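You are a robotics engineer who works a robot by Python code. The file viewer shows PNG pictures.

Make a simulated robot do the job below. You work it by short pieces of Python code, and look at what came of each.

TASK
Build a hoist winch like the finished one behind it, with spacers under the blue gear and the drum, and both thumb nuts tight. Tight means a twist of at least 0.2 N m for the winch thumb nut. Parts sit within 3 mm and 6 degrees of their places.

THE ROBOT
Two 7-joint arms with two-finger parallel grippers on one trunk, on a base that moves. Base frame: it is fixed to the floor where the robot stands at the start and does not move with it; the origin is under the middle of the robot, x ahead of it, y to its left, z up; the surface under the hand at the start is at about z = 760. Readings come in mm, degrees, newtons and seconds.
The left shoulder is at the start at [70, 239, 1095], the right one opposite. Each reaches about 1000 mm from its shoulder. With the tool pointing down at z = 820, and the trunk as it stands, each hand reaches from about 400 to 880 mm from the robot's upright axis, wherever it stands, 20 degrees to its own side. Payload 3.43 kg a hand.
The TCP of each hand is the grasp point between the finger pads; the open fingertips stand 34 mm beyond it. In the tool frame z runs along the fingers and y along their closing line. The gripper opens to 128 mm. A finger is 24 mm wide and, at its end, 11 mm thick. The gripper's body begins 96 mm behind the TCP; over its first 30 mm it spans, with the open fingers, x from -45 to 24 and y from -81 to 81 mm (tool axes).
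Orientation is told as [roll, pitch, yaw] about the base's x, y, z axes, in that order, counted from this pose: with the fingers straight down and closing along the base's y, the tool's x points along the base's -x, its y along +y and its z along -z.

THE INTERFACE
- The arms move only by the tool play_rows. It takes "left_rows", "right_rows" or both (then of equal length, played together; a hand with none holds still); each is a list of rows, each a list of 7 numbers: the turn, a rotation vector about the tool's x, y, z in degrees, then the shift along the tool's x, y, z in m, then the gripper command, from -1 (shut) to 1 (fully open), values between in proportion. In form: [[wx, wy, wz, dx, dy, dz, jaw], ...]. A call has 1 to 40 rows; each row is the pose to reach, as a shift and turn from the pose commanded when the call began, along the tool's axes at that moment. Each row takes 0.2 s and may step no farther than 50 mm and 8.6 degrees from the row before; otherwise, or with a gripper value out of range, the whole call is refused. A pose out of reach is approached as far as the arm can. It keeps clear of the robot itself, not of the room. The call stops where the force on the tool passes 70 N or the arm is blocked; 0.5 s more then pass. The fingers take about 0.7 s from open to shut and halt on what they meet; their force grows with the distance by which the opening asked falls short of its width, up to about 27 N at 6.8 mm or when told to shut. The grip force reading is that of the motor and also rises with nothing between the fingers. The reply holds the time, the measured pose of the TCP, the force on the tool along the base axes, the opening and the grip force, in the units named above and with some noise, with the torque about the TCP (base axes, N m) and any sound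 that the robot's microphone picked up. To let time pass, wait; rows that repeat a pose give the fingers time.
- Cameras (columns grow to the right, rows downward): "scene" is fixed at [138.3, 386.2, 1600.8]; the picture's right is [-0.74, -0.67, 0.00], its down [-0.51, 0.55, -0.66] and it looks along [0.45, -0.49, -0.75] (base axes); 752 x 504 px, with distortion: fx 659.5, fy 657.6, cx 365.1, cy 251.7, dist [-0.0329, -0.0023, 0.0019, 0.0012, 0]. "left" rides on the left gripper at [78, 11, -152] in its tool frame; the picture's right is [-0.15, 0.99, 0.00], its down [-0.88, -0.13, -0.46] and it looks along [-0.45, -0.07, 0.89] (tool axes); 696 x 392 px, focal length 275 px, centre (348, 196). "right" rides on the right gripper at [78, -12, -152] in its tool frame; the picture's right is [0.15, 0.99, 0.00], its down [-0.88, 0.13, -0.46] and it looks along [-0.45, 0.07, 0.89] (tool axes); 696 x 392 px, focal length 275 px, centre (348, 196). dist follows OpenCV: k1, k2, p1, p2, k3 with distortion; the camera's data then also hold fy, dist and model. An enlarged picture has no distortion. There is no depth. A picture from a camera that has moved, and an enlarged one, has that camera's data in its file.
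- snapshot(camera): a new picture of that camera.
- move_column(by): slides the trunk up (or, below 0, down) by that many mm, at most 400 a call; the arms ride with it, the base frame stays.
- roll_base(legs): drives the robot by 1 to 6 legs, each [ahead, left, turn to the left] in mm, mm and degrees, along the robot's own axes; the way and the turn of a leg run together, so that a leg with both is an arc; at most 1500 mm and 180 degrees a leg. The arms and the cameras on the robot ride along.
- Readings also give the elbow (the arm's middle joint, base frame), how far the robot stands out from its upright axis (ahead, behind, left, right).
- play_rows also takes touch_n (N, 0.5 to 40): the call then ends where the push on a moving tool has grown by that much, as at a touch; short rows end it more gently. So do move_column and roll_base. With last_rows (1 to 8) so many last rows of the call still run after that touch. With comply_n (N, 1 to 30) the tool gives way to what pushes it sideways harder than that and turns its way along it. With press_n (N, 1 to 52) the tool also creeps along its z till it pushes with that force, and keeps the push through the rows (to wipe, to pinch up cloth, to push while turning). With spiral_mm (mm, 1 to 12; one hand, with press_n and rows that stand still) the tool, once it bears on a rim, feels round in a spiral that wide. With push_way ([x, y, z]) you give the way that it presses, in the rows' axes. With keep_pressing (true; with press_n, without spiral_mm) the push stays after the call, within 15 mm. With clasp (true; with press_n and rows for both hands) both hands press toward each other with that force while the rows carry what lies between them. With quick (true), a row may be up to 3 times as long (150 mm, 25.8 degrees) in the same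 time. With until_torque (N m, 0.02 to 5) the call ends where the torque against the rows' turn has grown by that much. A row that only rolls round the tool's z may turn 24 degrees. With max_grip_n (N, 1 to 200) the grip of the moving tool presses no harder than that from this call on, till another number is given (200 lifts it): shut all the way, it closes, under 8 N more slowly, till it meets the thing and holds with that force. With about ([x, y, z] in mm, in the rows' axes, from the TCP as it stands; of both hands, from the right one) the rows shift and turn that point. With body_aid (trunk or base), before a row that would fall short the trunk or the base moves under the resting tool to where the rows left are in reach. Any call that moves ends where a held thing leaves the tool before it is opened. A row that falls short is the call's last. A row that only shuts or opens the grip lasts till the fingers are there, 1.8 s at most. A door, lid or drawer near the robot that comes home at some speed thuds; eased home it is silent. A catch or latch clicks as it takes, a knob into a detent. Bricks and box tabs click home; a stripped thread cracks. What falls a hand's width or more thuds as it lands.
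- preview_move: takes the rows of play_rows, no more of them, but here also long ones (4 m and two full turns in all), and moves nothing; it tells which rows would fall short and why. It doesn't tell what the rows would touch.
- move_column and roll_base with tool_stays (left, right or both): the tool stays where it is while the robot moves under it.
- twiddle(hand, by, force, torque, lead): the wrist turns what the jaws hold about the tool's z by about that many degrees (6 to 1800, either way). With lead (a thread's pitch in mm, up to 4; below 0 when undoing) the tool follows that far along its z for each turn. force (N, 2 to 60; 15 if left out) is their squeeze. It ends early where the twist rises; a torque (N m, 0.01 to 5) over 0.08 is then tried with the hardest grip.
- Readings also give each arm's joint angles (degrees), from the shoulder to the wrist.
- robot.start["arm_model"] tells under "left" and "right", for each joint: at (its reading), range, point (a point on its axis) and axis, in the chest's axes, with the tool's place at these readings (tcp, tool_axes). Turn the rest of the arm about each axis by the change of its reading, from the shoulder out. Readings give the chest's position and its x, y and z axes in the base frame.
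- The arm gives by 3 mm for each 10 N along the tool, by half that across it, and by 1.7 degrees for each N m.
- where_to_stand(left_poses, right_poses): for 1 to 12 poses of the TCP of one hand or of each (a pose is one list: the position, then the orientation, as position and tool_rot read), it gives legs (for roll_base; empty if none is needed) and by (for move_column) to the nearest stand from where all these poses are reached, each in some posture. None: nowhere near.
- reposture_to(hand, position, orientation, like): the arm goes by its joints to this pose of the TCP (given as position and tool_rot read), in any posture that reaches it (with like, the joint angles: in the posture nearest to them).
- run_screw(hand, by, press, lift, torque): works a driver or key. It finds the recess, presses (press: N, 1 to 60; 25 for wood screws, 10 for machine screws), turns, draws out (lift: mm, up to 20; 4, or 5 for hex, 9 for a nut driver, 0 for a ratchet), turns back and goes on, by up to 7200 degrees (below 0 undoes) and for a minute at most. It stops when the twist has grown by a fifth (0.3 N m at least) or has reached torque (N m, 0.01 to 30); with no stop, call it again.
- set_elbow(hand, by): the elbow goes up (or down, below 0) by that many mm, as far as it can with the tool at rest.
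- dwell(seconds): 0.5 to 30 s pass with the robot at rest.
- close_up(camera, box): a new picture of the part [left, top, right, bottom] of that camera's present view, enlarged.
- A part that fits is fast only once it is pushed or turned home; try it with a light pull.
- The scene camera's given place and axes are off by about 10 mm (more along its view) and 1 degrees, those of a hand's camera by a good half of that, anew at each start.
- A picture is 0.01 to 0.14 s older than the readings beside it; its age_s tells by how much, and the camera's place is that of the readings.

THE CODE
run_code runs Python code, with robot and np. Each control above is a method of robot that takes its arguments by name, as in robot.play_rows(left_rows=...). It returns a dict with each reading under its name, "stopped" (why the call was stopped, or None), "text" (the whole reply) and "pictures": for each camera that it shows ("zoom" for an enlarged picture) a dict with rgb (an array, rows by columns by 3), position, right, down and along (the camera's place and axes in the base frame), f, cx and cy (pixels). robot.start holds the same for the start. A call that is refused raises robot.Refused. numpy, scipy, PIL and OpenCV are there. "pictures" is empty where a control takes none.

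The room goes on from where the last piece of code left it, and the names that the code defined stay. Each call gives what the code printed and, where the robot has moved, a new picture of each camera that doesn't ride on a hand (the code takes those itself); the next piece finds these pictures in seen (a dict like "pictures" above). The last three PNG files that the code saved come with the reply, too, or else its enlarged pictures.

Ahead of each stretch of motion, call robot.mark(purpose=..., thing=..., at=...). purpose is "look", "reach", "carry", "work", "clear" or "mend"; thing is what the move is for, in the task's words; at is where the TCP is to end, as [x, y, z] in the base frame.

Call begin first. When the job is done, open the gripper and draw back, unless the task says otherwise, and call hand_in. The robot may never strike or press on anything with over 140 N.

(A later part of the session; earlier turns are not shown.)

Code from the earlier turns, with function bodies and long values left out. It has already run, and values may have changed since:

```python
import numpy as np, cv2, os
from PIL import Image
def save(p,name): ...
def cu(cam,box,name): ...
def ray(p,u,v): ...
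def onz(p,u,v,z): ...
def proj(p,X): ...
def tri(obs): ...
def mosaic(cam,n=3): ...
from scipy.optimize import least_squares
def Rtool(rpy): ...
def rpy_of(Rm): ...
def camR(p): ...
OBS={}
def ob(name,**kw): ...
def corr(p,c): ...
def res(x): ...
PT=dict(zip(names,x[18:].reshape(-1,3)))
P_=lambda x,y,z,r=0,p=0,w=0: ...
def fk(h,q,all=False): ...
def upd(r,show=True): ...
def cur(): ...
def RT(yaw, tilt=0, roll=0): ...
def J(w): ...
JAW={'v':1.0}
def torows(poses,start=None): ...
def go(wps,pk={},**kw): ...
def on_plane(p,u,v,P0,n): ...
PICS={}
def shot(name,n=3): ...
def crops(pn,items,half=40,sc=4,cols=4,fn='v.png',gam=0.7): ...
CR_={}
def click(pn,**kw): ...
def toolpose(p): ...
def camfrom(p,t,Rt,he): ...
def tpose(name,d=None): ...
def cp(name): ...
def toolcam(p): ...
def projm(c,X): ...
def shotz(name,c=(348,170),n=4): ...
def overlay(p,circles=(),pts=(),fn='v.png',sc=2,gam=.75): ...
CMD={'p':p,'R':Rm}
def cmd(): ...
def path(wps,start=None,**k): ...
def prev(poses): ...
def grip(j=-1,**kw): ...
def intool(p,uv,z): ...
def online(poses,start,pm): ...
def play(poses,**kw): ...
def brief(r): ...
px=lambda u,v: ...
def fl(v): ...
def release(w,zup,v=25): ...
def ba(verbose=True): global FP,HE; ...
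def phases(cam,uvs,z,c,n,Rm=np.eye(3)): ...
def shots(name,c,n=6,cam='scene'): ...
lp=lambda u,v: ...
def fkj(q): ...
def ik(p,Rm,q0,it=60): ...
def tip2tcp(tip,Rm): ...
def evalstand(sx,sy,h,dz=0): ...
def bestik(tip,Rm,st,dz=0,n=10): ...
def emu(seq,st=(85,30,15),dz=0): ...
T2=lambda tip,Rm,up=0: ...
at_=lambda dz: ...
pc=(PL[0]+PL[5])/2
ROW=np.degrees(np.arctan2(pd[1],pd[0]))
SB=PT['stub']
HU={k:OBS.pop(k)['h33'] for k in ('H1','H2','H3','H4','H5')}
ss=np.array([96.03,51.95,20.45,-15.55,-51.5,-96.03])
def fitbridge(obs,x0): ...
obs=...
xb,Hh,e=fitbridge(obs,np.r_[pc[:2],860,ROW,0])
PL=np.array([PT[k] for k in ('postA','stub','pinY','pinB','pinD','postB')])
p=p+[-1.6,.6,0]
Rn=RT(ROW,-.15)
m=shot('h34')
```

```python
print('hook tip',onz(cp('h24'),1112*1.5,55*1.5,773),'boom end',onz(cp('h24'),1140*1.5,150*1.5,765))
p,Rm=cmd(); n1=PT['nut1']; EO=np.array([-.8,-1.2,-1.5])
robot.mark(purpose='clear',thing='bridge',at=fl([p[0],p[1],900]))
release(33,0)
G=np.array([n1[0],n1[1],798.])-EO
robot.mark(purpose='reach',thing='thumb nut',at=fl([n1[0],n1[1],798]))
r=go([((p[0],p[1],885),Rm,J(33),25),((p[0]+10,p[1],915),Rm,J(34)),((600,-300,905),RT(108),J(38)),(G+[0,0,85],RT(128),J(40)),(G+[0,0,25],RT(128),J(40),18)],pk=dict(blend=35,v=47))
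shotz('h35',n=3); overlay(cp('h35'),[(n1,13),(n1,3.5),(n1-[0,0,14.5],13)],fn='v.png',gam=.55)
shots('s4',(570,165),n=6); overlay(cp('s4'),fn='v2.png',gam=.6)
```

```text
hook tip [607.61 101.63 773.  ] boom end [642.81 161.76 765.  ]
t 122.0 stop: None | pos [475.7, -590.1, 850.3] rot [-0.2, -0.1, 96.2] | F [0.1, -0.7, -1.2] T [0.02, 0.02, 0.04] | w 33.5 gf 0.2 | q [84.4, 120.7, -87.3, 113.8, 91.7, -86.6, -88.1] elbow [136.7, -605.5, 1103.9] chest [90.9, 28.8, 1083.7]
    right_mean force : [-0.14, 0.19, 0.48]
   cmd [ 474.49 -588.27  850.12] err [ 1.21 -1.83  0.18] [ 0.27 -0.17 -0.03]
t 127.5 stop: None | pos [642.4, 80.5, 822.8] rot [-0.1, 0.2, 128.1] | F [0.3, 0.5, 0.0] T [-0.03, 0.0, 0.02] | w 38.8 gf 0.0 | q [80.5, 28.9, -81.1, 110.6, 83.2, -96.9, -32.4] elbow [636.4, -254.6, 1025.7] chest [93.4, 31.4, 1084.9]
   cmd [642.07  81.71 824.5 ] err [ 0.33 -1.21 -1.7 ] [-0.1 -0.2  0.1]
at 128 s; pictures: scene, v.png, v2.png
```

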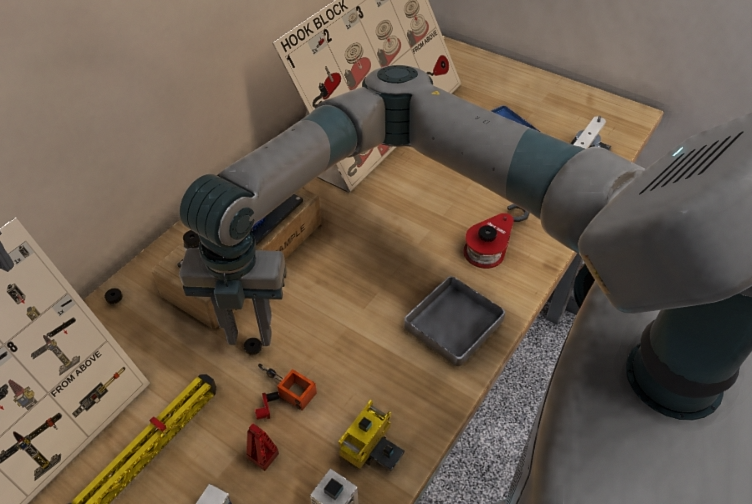

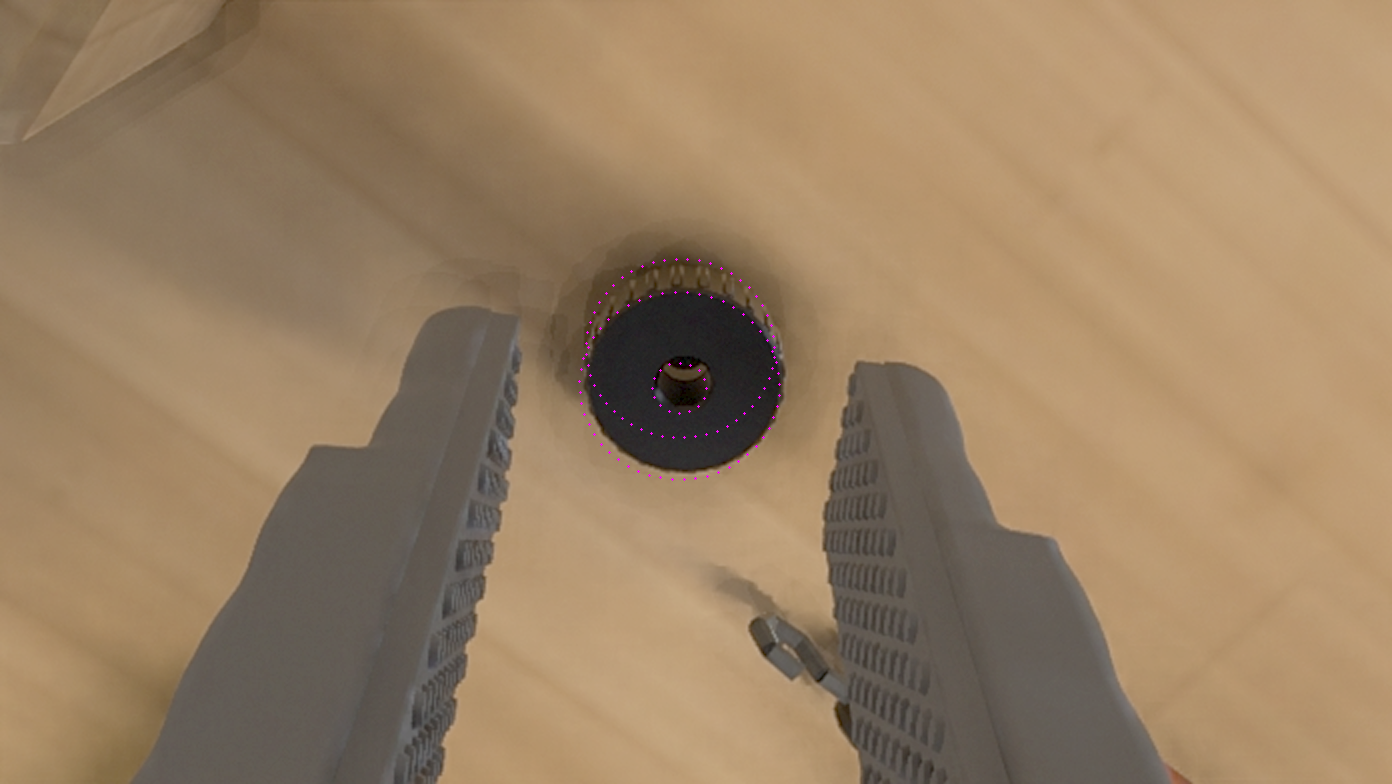

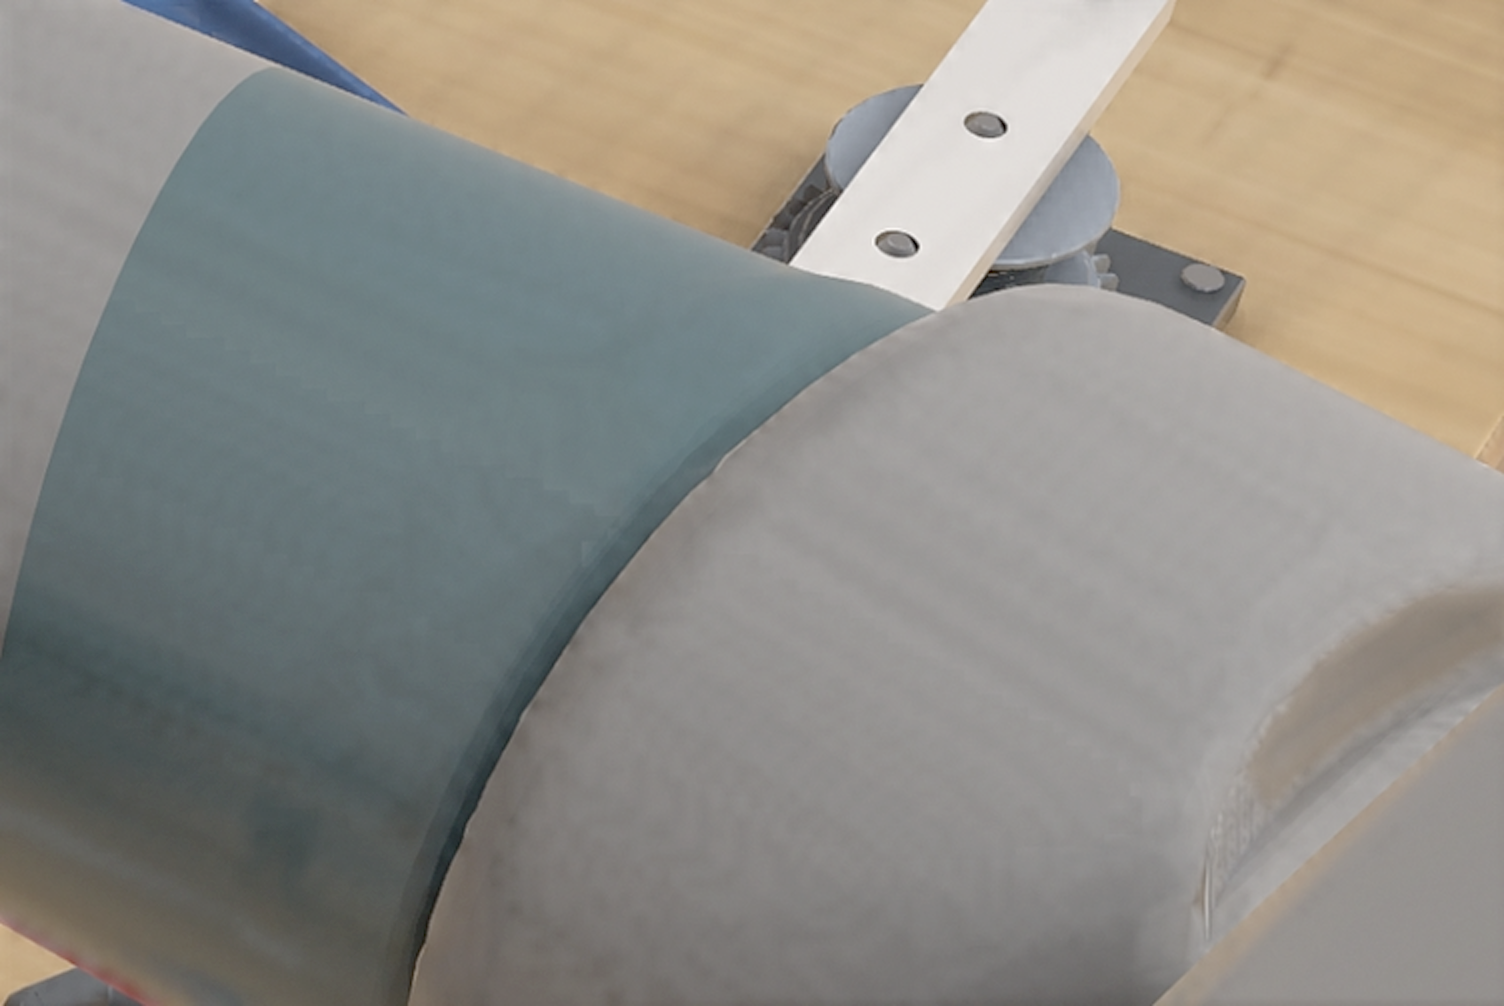

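```python
t,Rt=tpose('h35'); nt=intool(PICS['h35'],px(684,382),t[2]-775.0); d=Rt@np.r_[nt[:2],0]; print(nt,d,t)
p,Rm=cmd(); G=p+d+[0,0,798-t[2]]
r=go([(G+[0,0,8],Rm,J(36),10),(G,Rm,J(34),4)],pk=dict(acc=7,blend=0))
r=grip(); assert 22<r['right_grip_width']<28
shotz('h36',n=4); overlay(toolcam(PICS['h36']),[([0,0,23],12.8),([0,0,23],3.6)],fn='v0.png',gam=.5)
A=PT['postA']; Hv=np.array([A[0],A[1],834.7+37.3+14])-[.5,-1.5,-1.7]
robot.mark(purpose='carry',thing='thumb nut',at=fl([A[0],A[1],869]))
r=go([(G+[0,0,115],Rm,-1),((590,-330,915),RT(150),-1),(Hv+[0,0,25],RT(172),-1),(Hv,RT(172),-1,15)],pk=dict(blend=40,v=47))
print(r["right joints allow a turn about the tool's z of "] if "right joints allow a turn about the tool's z of " in r else [ (k,r[k]) for k in r if 'allow' in k])
shotz('h37',c=(348,165),n=2.2); overlay(cp('h37'),pts=[PT[k] for k in ('pinB','pinY','pinD','postA','sc0','sc1')]+[[*PT['stub'][:2],844.7]],gam=.55)
shots('s5',(562,172),n=8); overlay(cp('s5'),fn='v2.png',gam=.6)
```

```text
[ 0.8   0.74 47.88] [-0.09 -1.09  0.  ] [641.31  80.7  822.88]
t 129.2 stop: None | pos [643.0, 78.8, 798.0] rot [0.0, 0.2, 128.1] | F [-0.5, -0.3, 0.6] T [0.03, 0.0, 0.03] | w 33.7 gf 0.1 | q [78.7, 29.3, -83.1, 110.2, 80.9, -94.7, -33.2] elbow [632.3, -259.2, 1015.8] chest [91.3, 31.7, 1086.0]
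   cmd [641.99  80.62 799.62] err [ 1.01 -1.82 -1.62] [-0.16 -0.12  0.1 ]
t 129.8 stop: None | pos [642.6, 79.1, 798.0] rot [0.1, 0.1, 128.2] | F [0.3, 0.4, -0.1] T [0.02, 0.02, 0.01] | w 24.8 gf 26.8 | q [78.7, 29.2, -83.1, 110.2, 81.0, -94.7, -33.1] elbow [632.3, -259.2, 1015.8] chest [91.4, 31.8, 1086.0]
    right_mean force : [-0.04, 0.16, -0.34]
   cmd [641.99  80.62 799.62] err [ 0.61 -1.52 -1.62] [-0.14  0.02  0.2 ]
t 135.2 stop: None | pos [462.8, -494.3, 885.7] rot [0.3, 0.1, 171.9] | F [-0.4, 0.0, -0.1] T [0.0, 0.0, 0.01] | w 24.8 gf 26.8 | q [85.8, 119.6, -80.2, 129.5, 95.1, -93.4, -146.7] elbow [138.9, -606.7, 1098.2] chest [90.7, 30.4, 1081.0]
   cmd [ 462.93 -492.97  887.7 ] err [-0.13 -1.33 -2.  ] [-0.31 -0.06 -0.1 ]
[("right joints allow a turn about the tool's z of", [320.0, -20.0])]
at 135 s; pictures: scene, v0.png, v.png, v2.png
```

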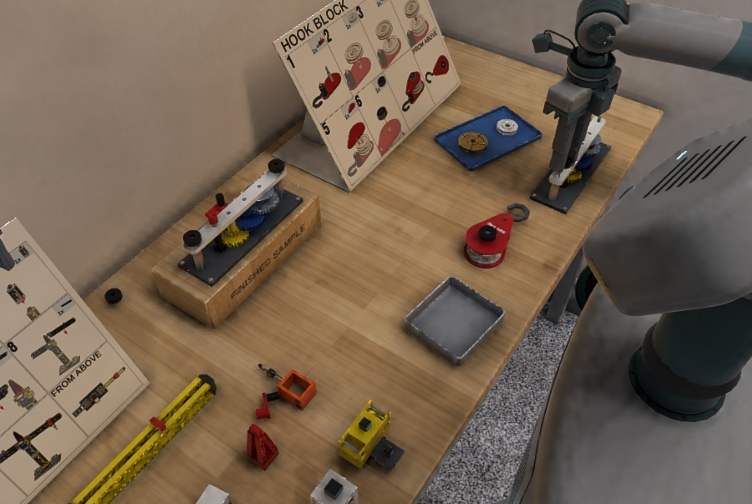

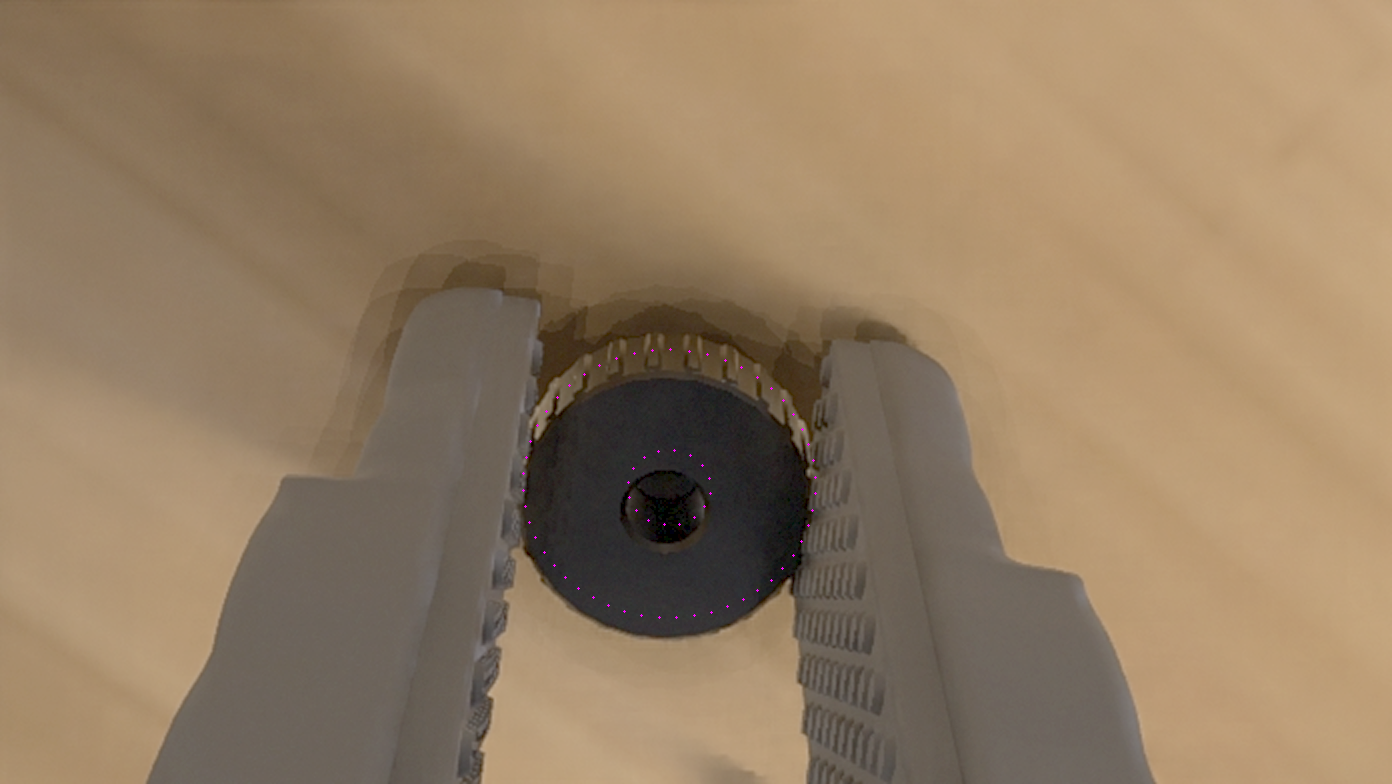

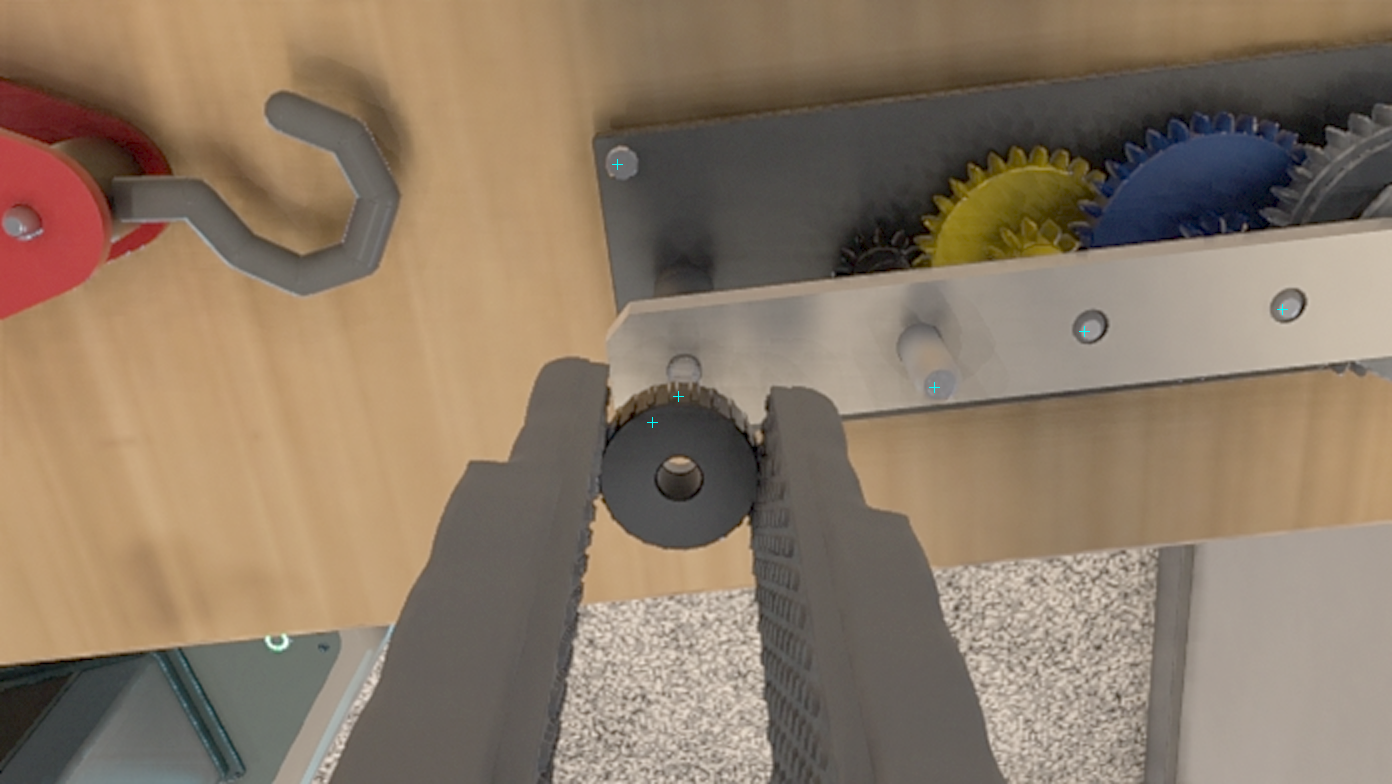

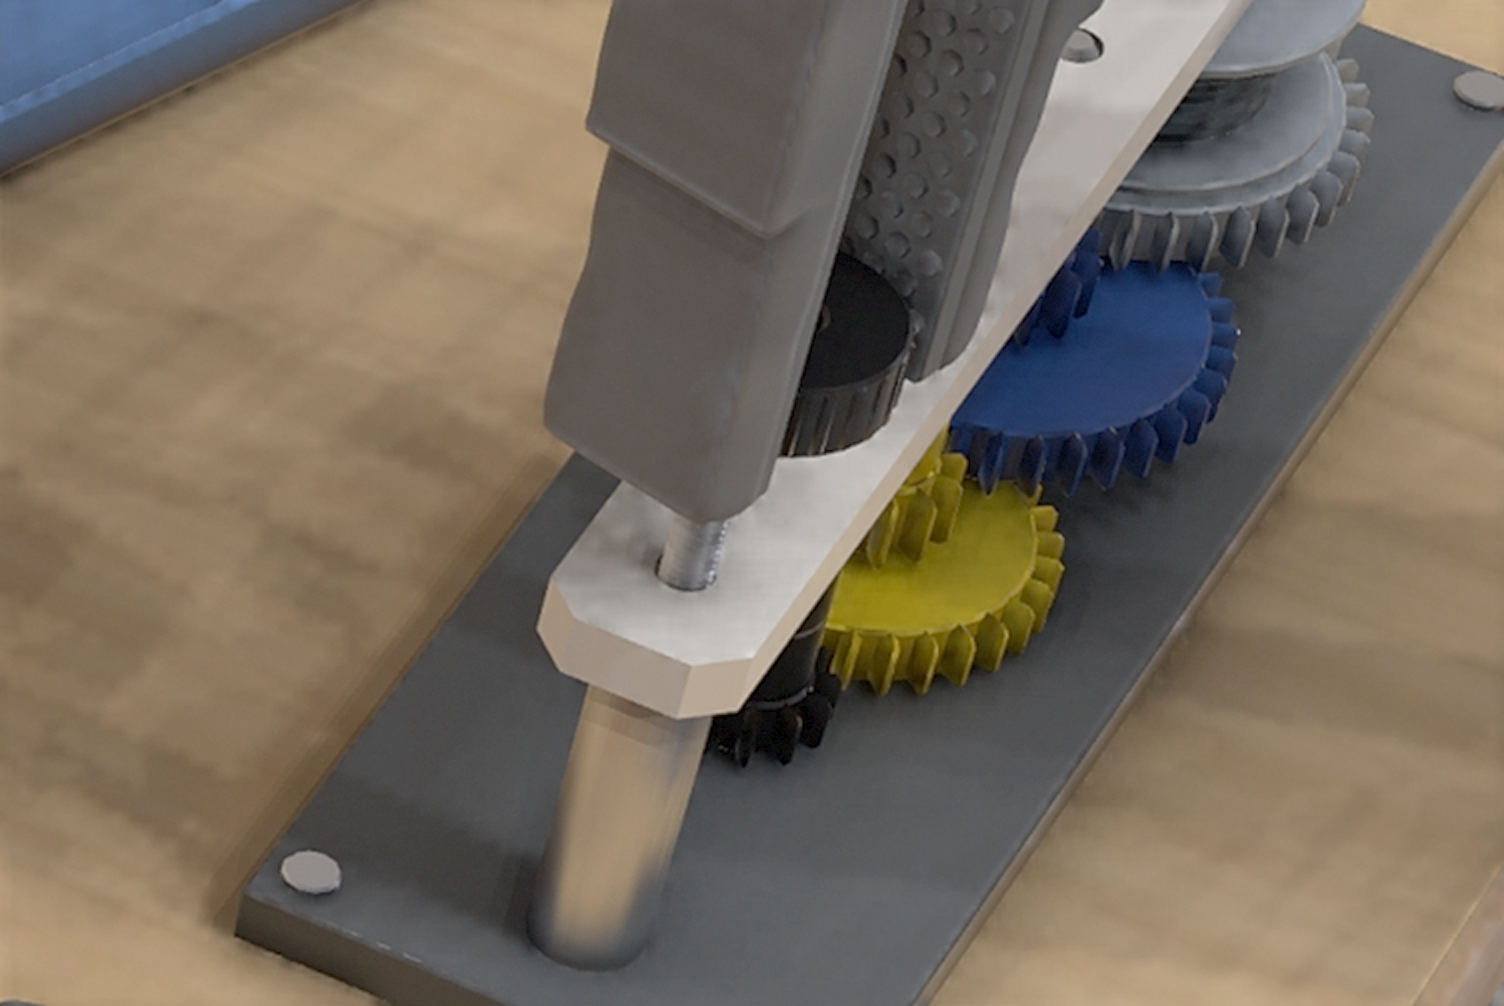

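```python
for k,u in dict(pinY=(1091,329),pinB=(1290,307),sc0=(622,162),hb1=(14,222)).items(): OBS[k]['h37']=px(*u)
SD=ba(); t,Rt=tpose('h37')
nt=intool(PICS['h36'],px(665,510),23.0); print('nut top',nt,intool(PICS['h37'],px(679,480),23.0))
A=PT['postA']; print('tool',t,rpy_of(Rt),'stud in tool',Rt.T@(A-t),'hole',onz(cp('h37'),*px(684,371),823.5),A,'shaft',onz(cp('h37'),*px(939,384),844.7),PT['stub'])
nb=nt+[0,0,14]; d=np.r_[(A-(t+Rt@nb))[:2],0]; print('shift',d,'nut bottom z',(t+Rt@nb)[2])
c=PICS['h30']['rgb'][130:230,490:570]; Image.fromarray(c).resize((800,1000),Image.BICUBIC).save('v.png')
```

```text
cost 58.9 HE [-0.63  3.45 -0.97  0.45 -0.02  0.49] sd [0.3  0.2  1.01 0.06 0.04 0.04] FP [11.33  0.97 33.97]
  h5 [ 0.29 -0.47 -0.14 -0.01 -0.01 -0.01]
  h6 [-0.58 -0.29 -0.43  0.01 -0.   -0.01]
  h7 [-0.83 -0.71 -0.5  -0.02  0.   -0.01]
  h9 [-0.56  0.26  0.57  0.02  0.01  0.04]
nut top [-2.32 -0.15 23.  ] [-2.47 -0.16 23.  ]
tool [ 461.31 -494.18  885.51] [  0.24   0.13 171.93] stud in tool [ 2.17 -0.14 50.52] hole [ 463.7  -494.56  823.5 ] [ 463.56 -494.57  834.99] shaft [ 468.55 -537.99  844.7 ] [ 468.47 -538.36  784.19]
shift [ 4.46 -0.7   0.  ] nut bottom z 848.503138388745
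at 135 s; pictures: v.png
```

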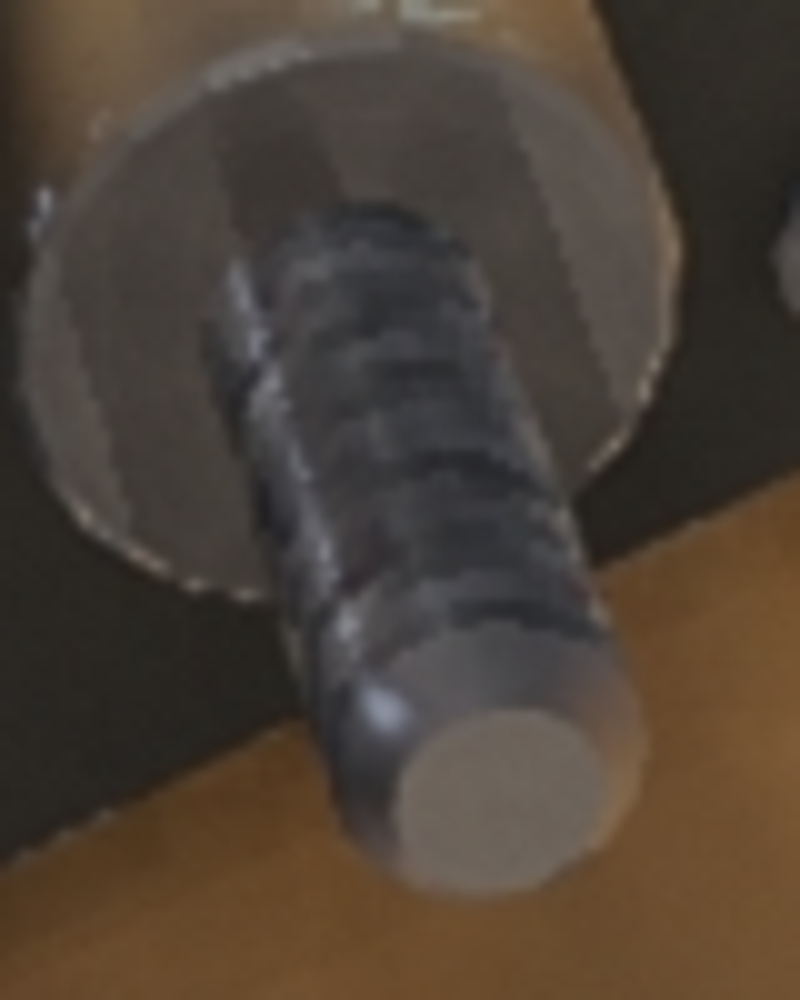

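```python
p,Rm=cmd(); p=p+[4.3,-.7,0]
r=go([(p+[0,0,-5],Rm,-1,3),(p+[0,0,-10],Rm,-1,2.5),(p+[0,0,-24],Rm,-1,1.6)],pk=dict(acc=6,blend=0),touch_n=4)
shotz('h38',c=(348,170),n=3); overlay(cp('h38'),pts=[PT[k] for k in ('pinY','postA','sc0')]+[[*PT['stub'][:2],844.7]],gam=.5)
shots('s6',(560,172),n=10); overlay(cp('s6'),fn='v2.png',gam=.6)
```

```text
t 137.8 stop: stopped in row 11 (right hand): the force on the tool changed by as much as was asked; the commanded pose now lies on the row's line, as far along as the tool got | pos [466.6, -494.3, 870.7] rot [0.3, 0.0, 171.9] | F [-1.3, -0.7, -0.3] T [-0.01, 0.09, 0.01] | w 24.8 gf 27.7 | q [87.1, 118.9, -84.1, 129.0, 92.9, -91.9, -146.7] elbow [146.6, -609.5, 1097.5] chest [92.0, 29.5, 1083.8]
   cmd [ 467.23 -493.67  870.7 ] err [-0.63 -0.63  0.  ] [-0.3   0.04 -0.1 ]
at 138 s; pictures: scene, v.png, v2.png
```

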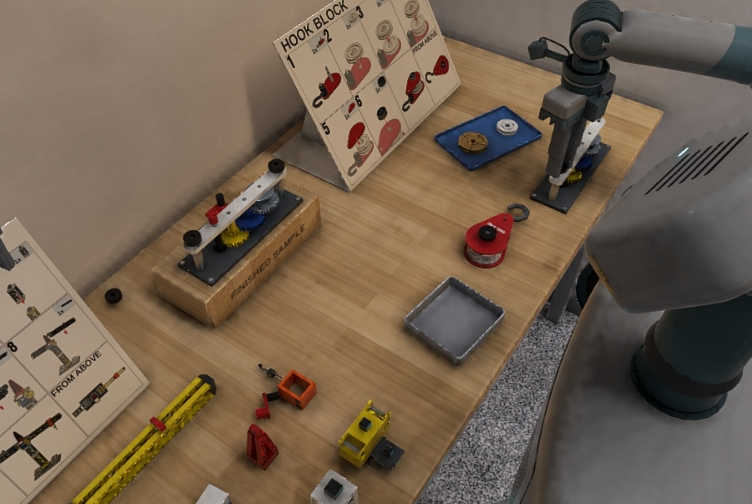

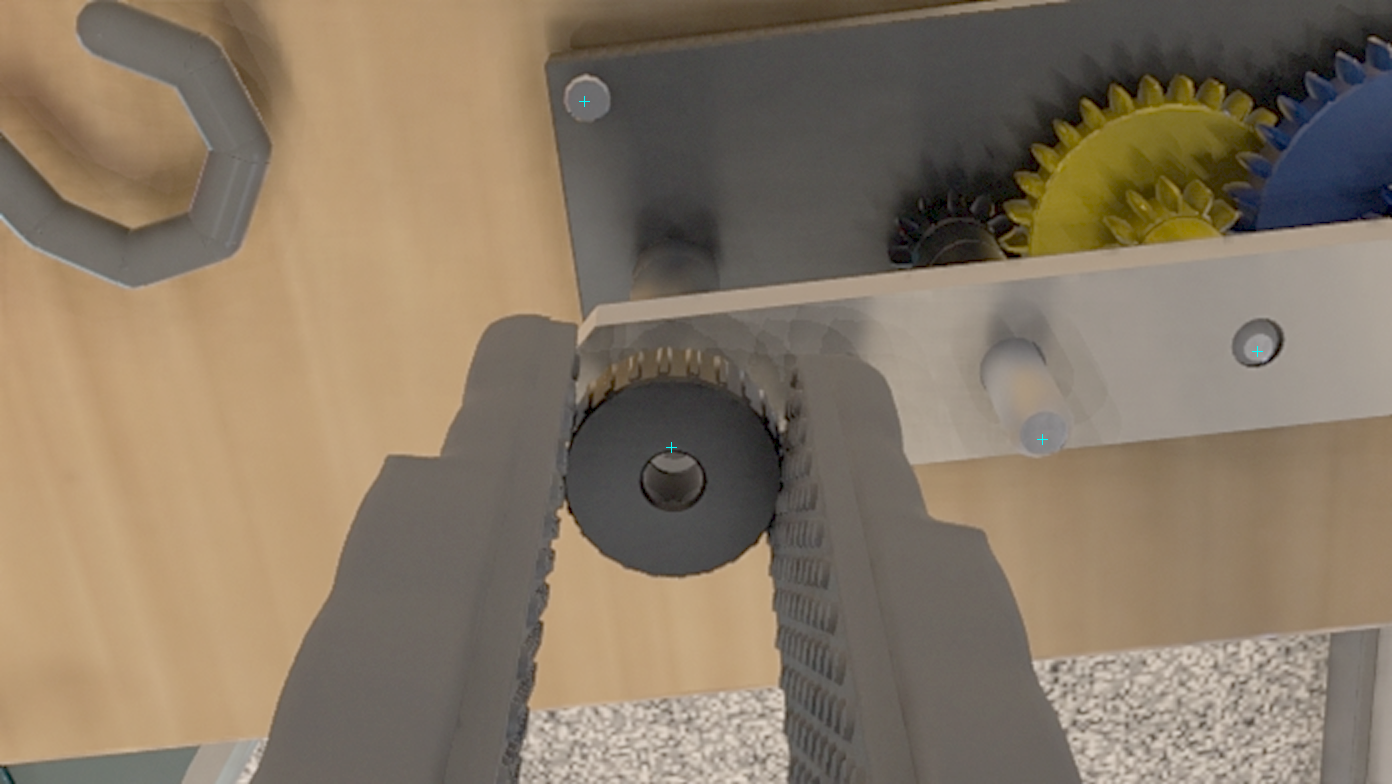

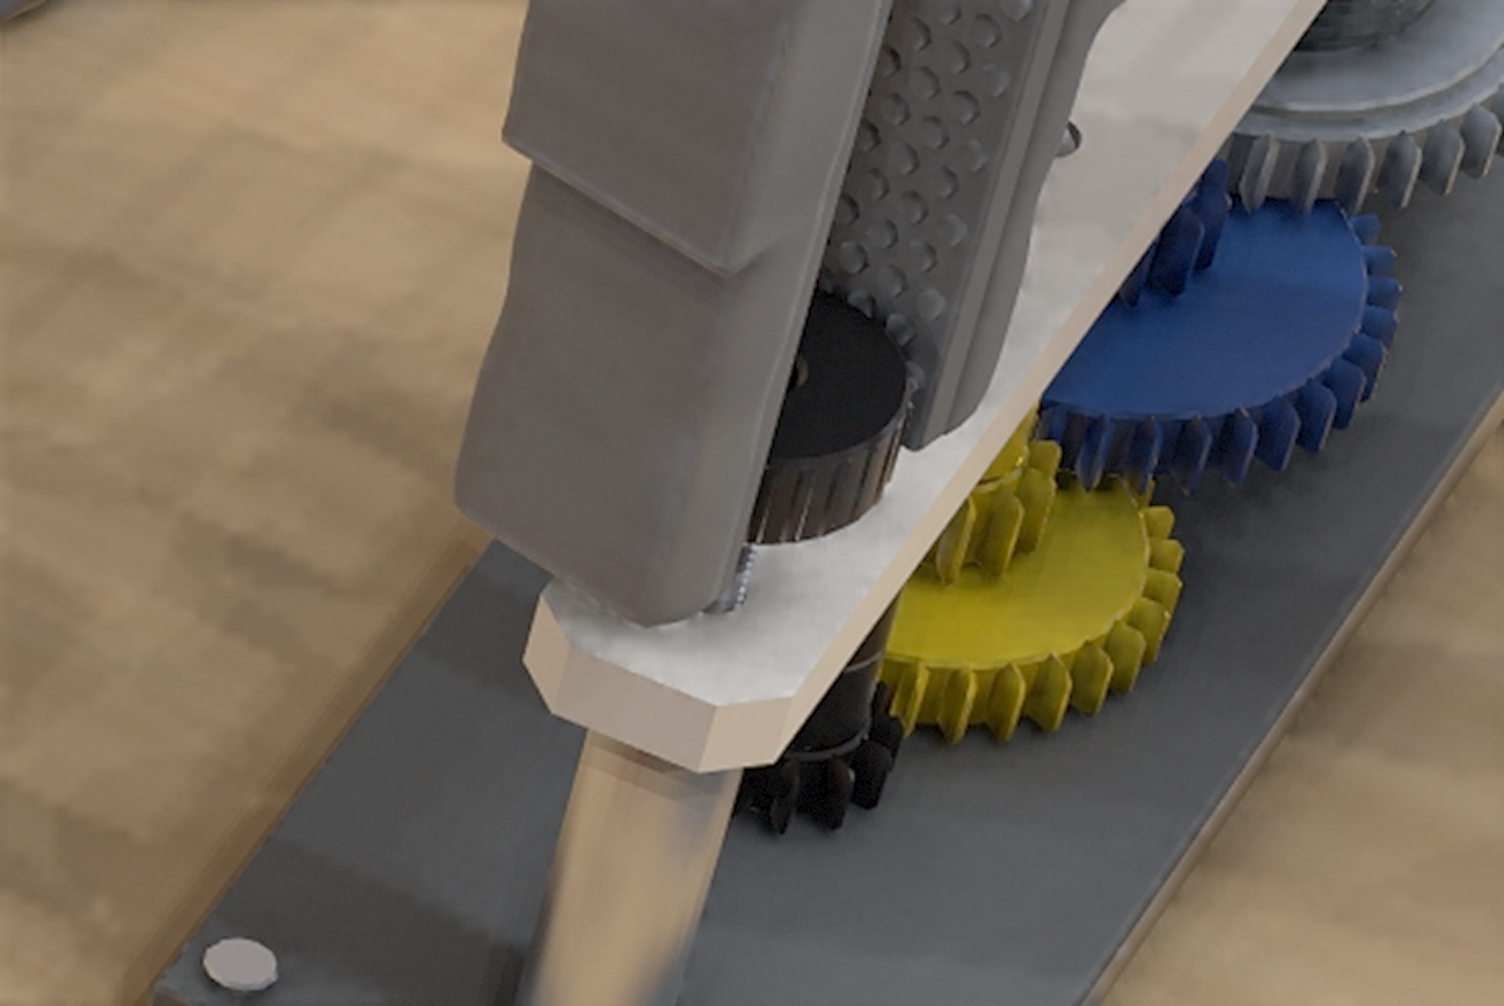

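```python
def snapscene(name,c=(560,172),n=10,fn='v2.png',circles=()):
    shots(name,c,n=n); overlay(cp(name),circles,fn=fn,gam=.6)
robot.mark(purpose='work',thing='thumb nut',at=fl([A[0],A[1],868]))
angs=[4,12,26,44,64,84,104,124,144,164,184,204,224,244,262,278,290,297,300]
rows=[[0,0,float(a if a<=180 else a-360),0,0,0,-1] for a in angs]
rows=[[0,0,float(a),0,0,0,-1] for a in angs]
try:
    r=robot.play_rows(right_rows=rows,about=[-2.2,0,0],press_n=5,until_torque=.15); upd(r); CMD['p'],CMD['R']=cur()
except robot.Refused as e: print('refused',e)
shotz('h39',c=(348,170),n=3); overlay(cp('h39'),pts=[PT[k] for k in ('pinY','postA','sc0','sc1')]+[[*PT['stub'][:2],844.7]],gam=.5)
snapscene('s7',circles=[([A[0],A[1],847.5],12.8)])
```

```text
t 142.5 stop: None | pos [465.0, -493.6, 863.2] rot [0.0, 0.0, -128.1] | F [-4.1, 0.2, 4.7] T [-0.04, -0.03, 0.01] | w 24.8 gf 27.0 | q [61.2, 121.6, -73.3, 129.2, 96.4, -74.3, 151.9] elbow [152.0, -594.5, 1187.2] chest [89.1, 31.0, 1084.2]
at 143 s; pictures: scene, v.png, v2.png
```

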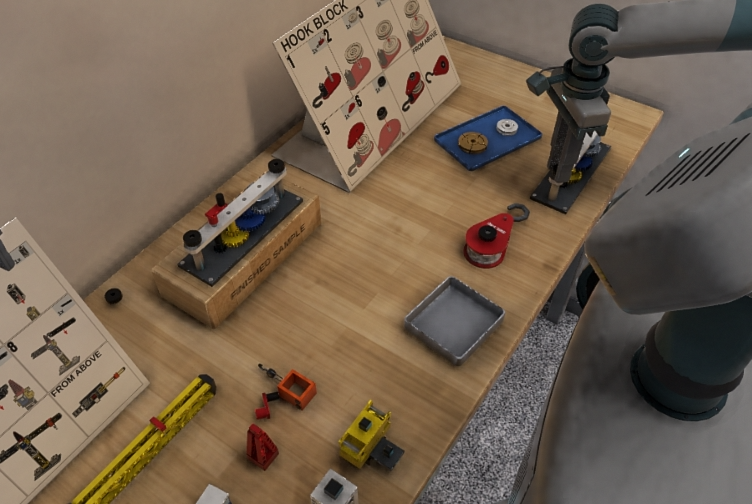

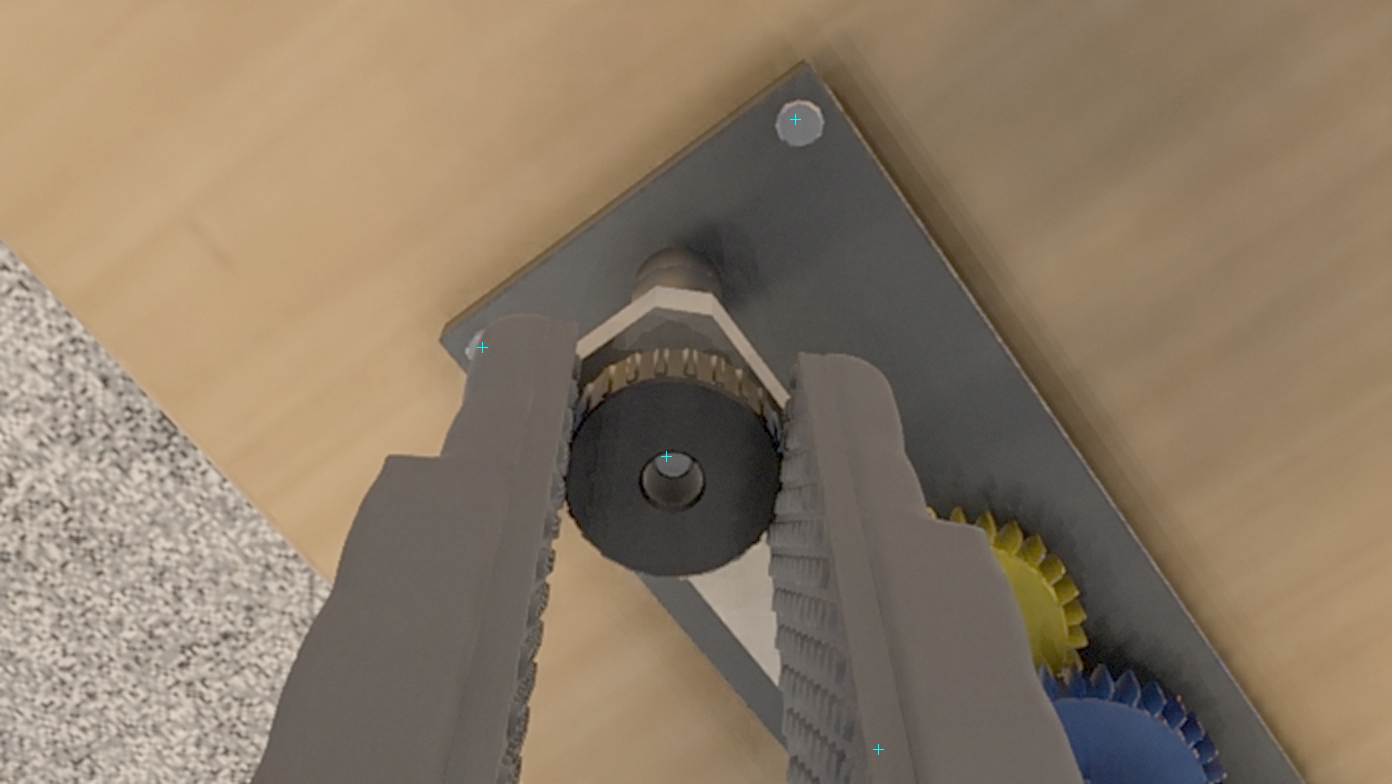

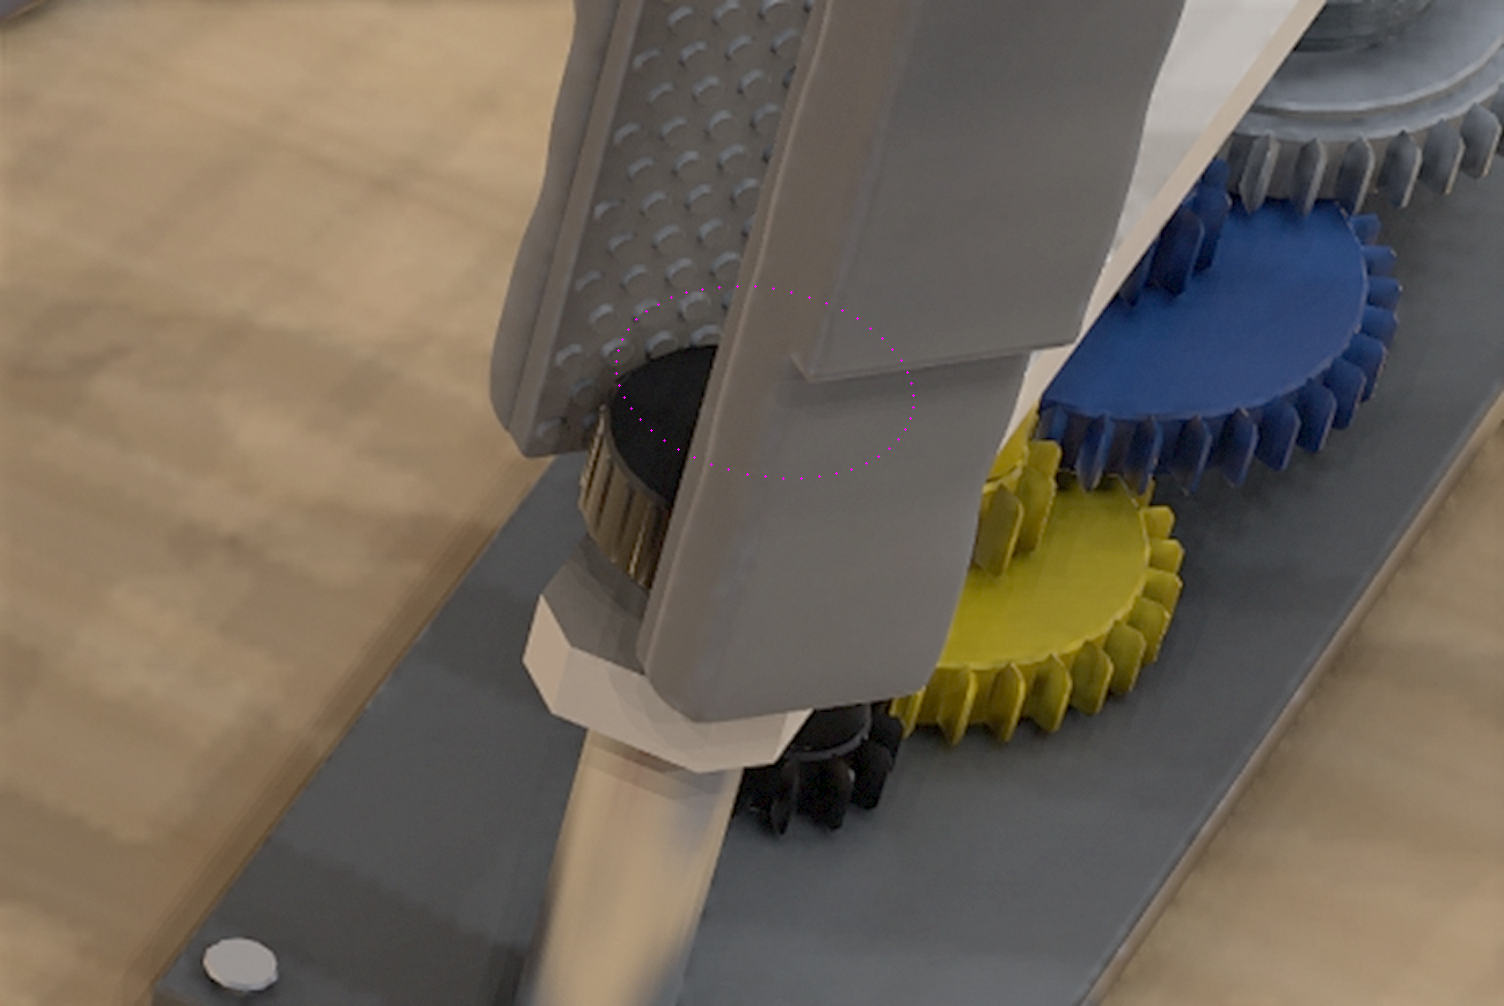

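```python
Rm=RT(-128); CMD['p']=np.array([466.4,-491.63,863.2]); CMD['R']=Rm
sh=Rm.T@np.array([464.35-466.4,-493.5+491.63,0.3])/1000
rows=[[0,0,0,0,0,0,J(34)],[0,0,-3,*(sh*.5),J(34)],[0,0,-10,*sh,J(34)]]+[[0,0,-float(a),*sh,J(34)] for a in (28,51,74,97,120,143,166,189,212,235,255,270,278,280)]
r=robot.play_rows(right_rows=[[float(v) for v in w] for w in rows]); upd(r); JAW['v']=J(34)
CMD['p']=np.array([464.35,-493.5,863.5]); CMD['R']=RT(152)
shotz('h40',c=(348,170),n=3); t,Rt=tpose('h40'); overlay(toolcam(PICS['h40']),[([0,0,t[2]-840.3],12.8)],[[0,0,t[2]-840.3]],gam=.5)
snapscene('s8',circles=[([A[0],A[1],840.3],12.8)])
```

```text
t 147.4 stop: None | pos [464.4, -495.6, 862.3] rot [0.0, 0.1, 152.2] | F [0.1, -0.3, 0.7] T [-0.01, 0.01, 0.01] | w 33.6 gf 0.0 | q [71.2, 120.7, -78.1, 129.3, 94.5, -80.5, -127.9] elbow [146.0, -601.1, 1153.3] chest [90.3, 30.9, 1083.8]
at 147 s; pictures: scene, v.png, v2.png
```

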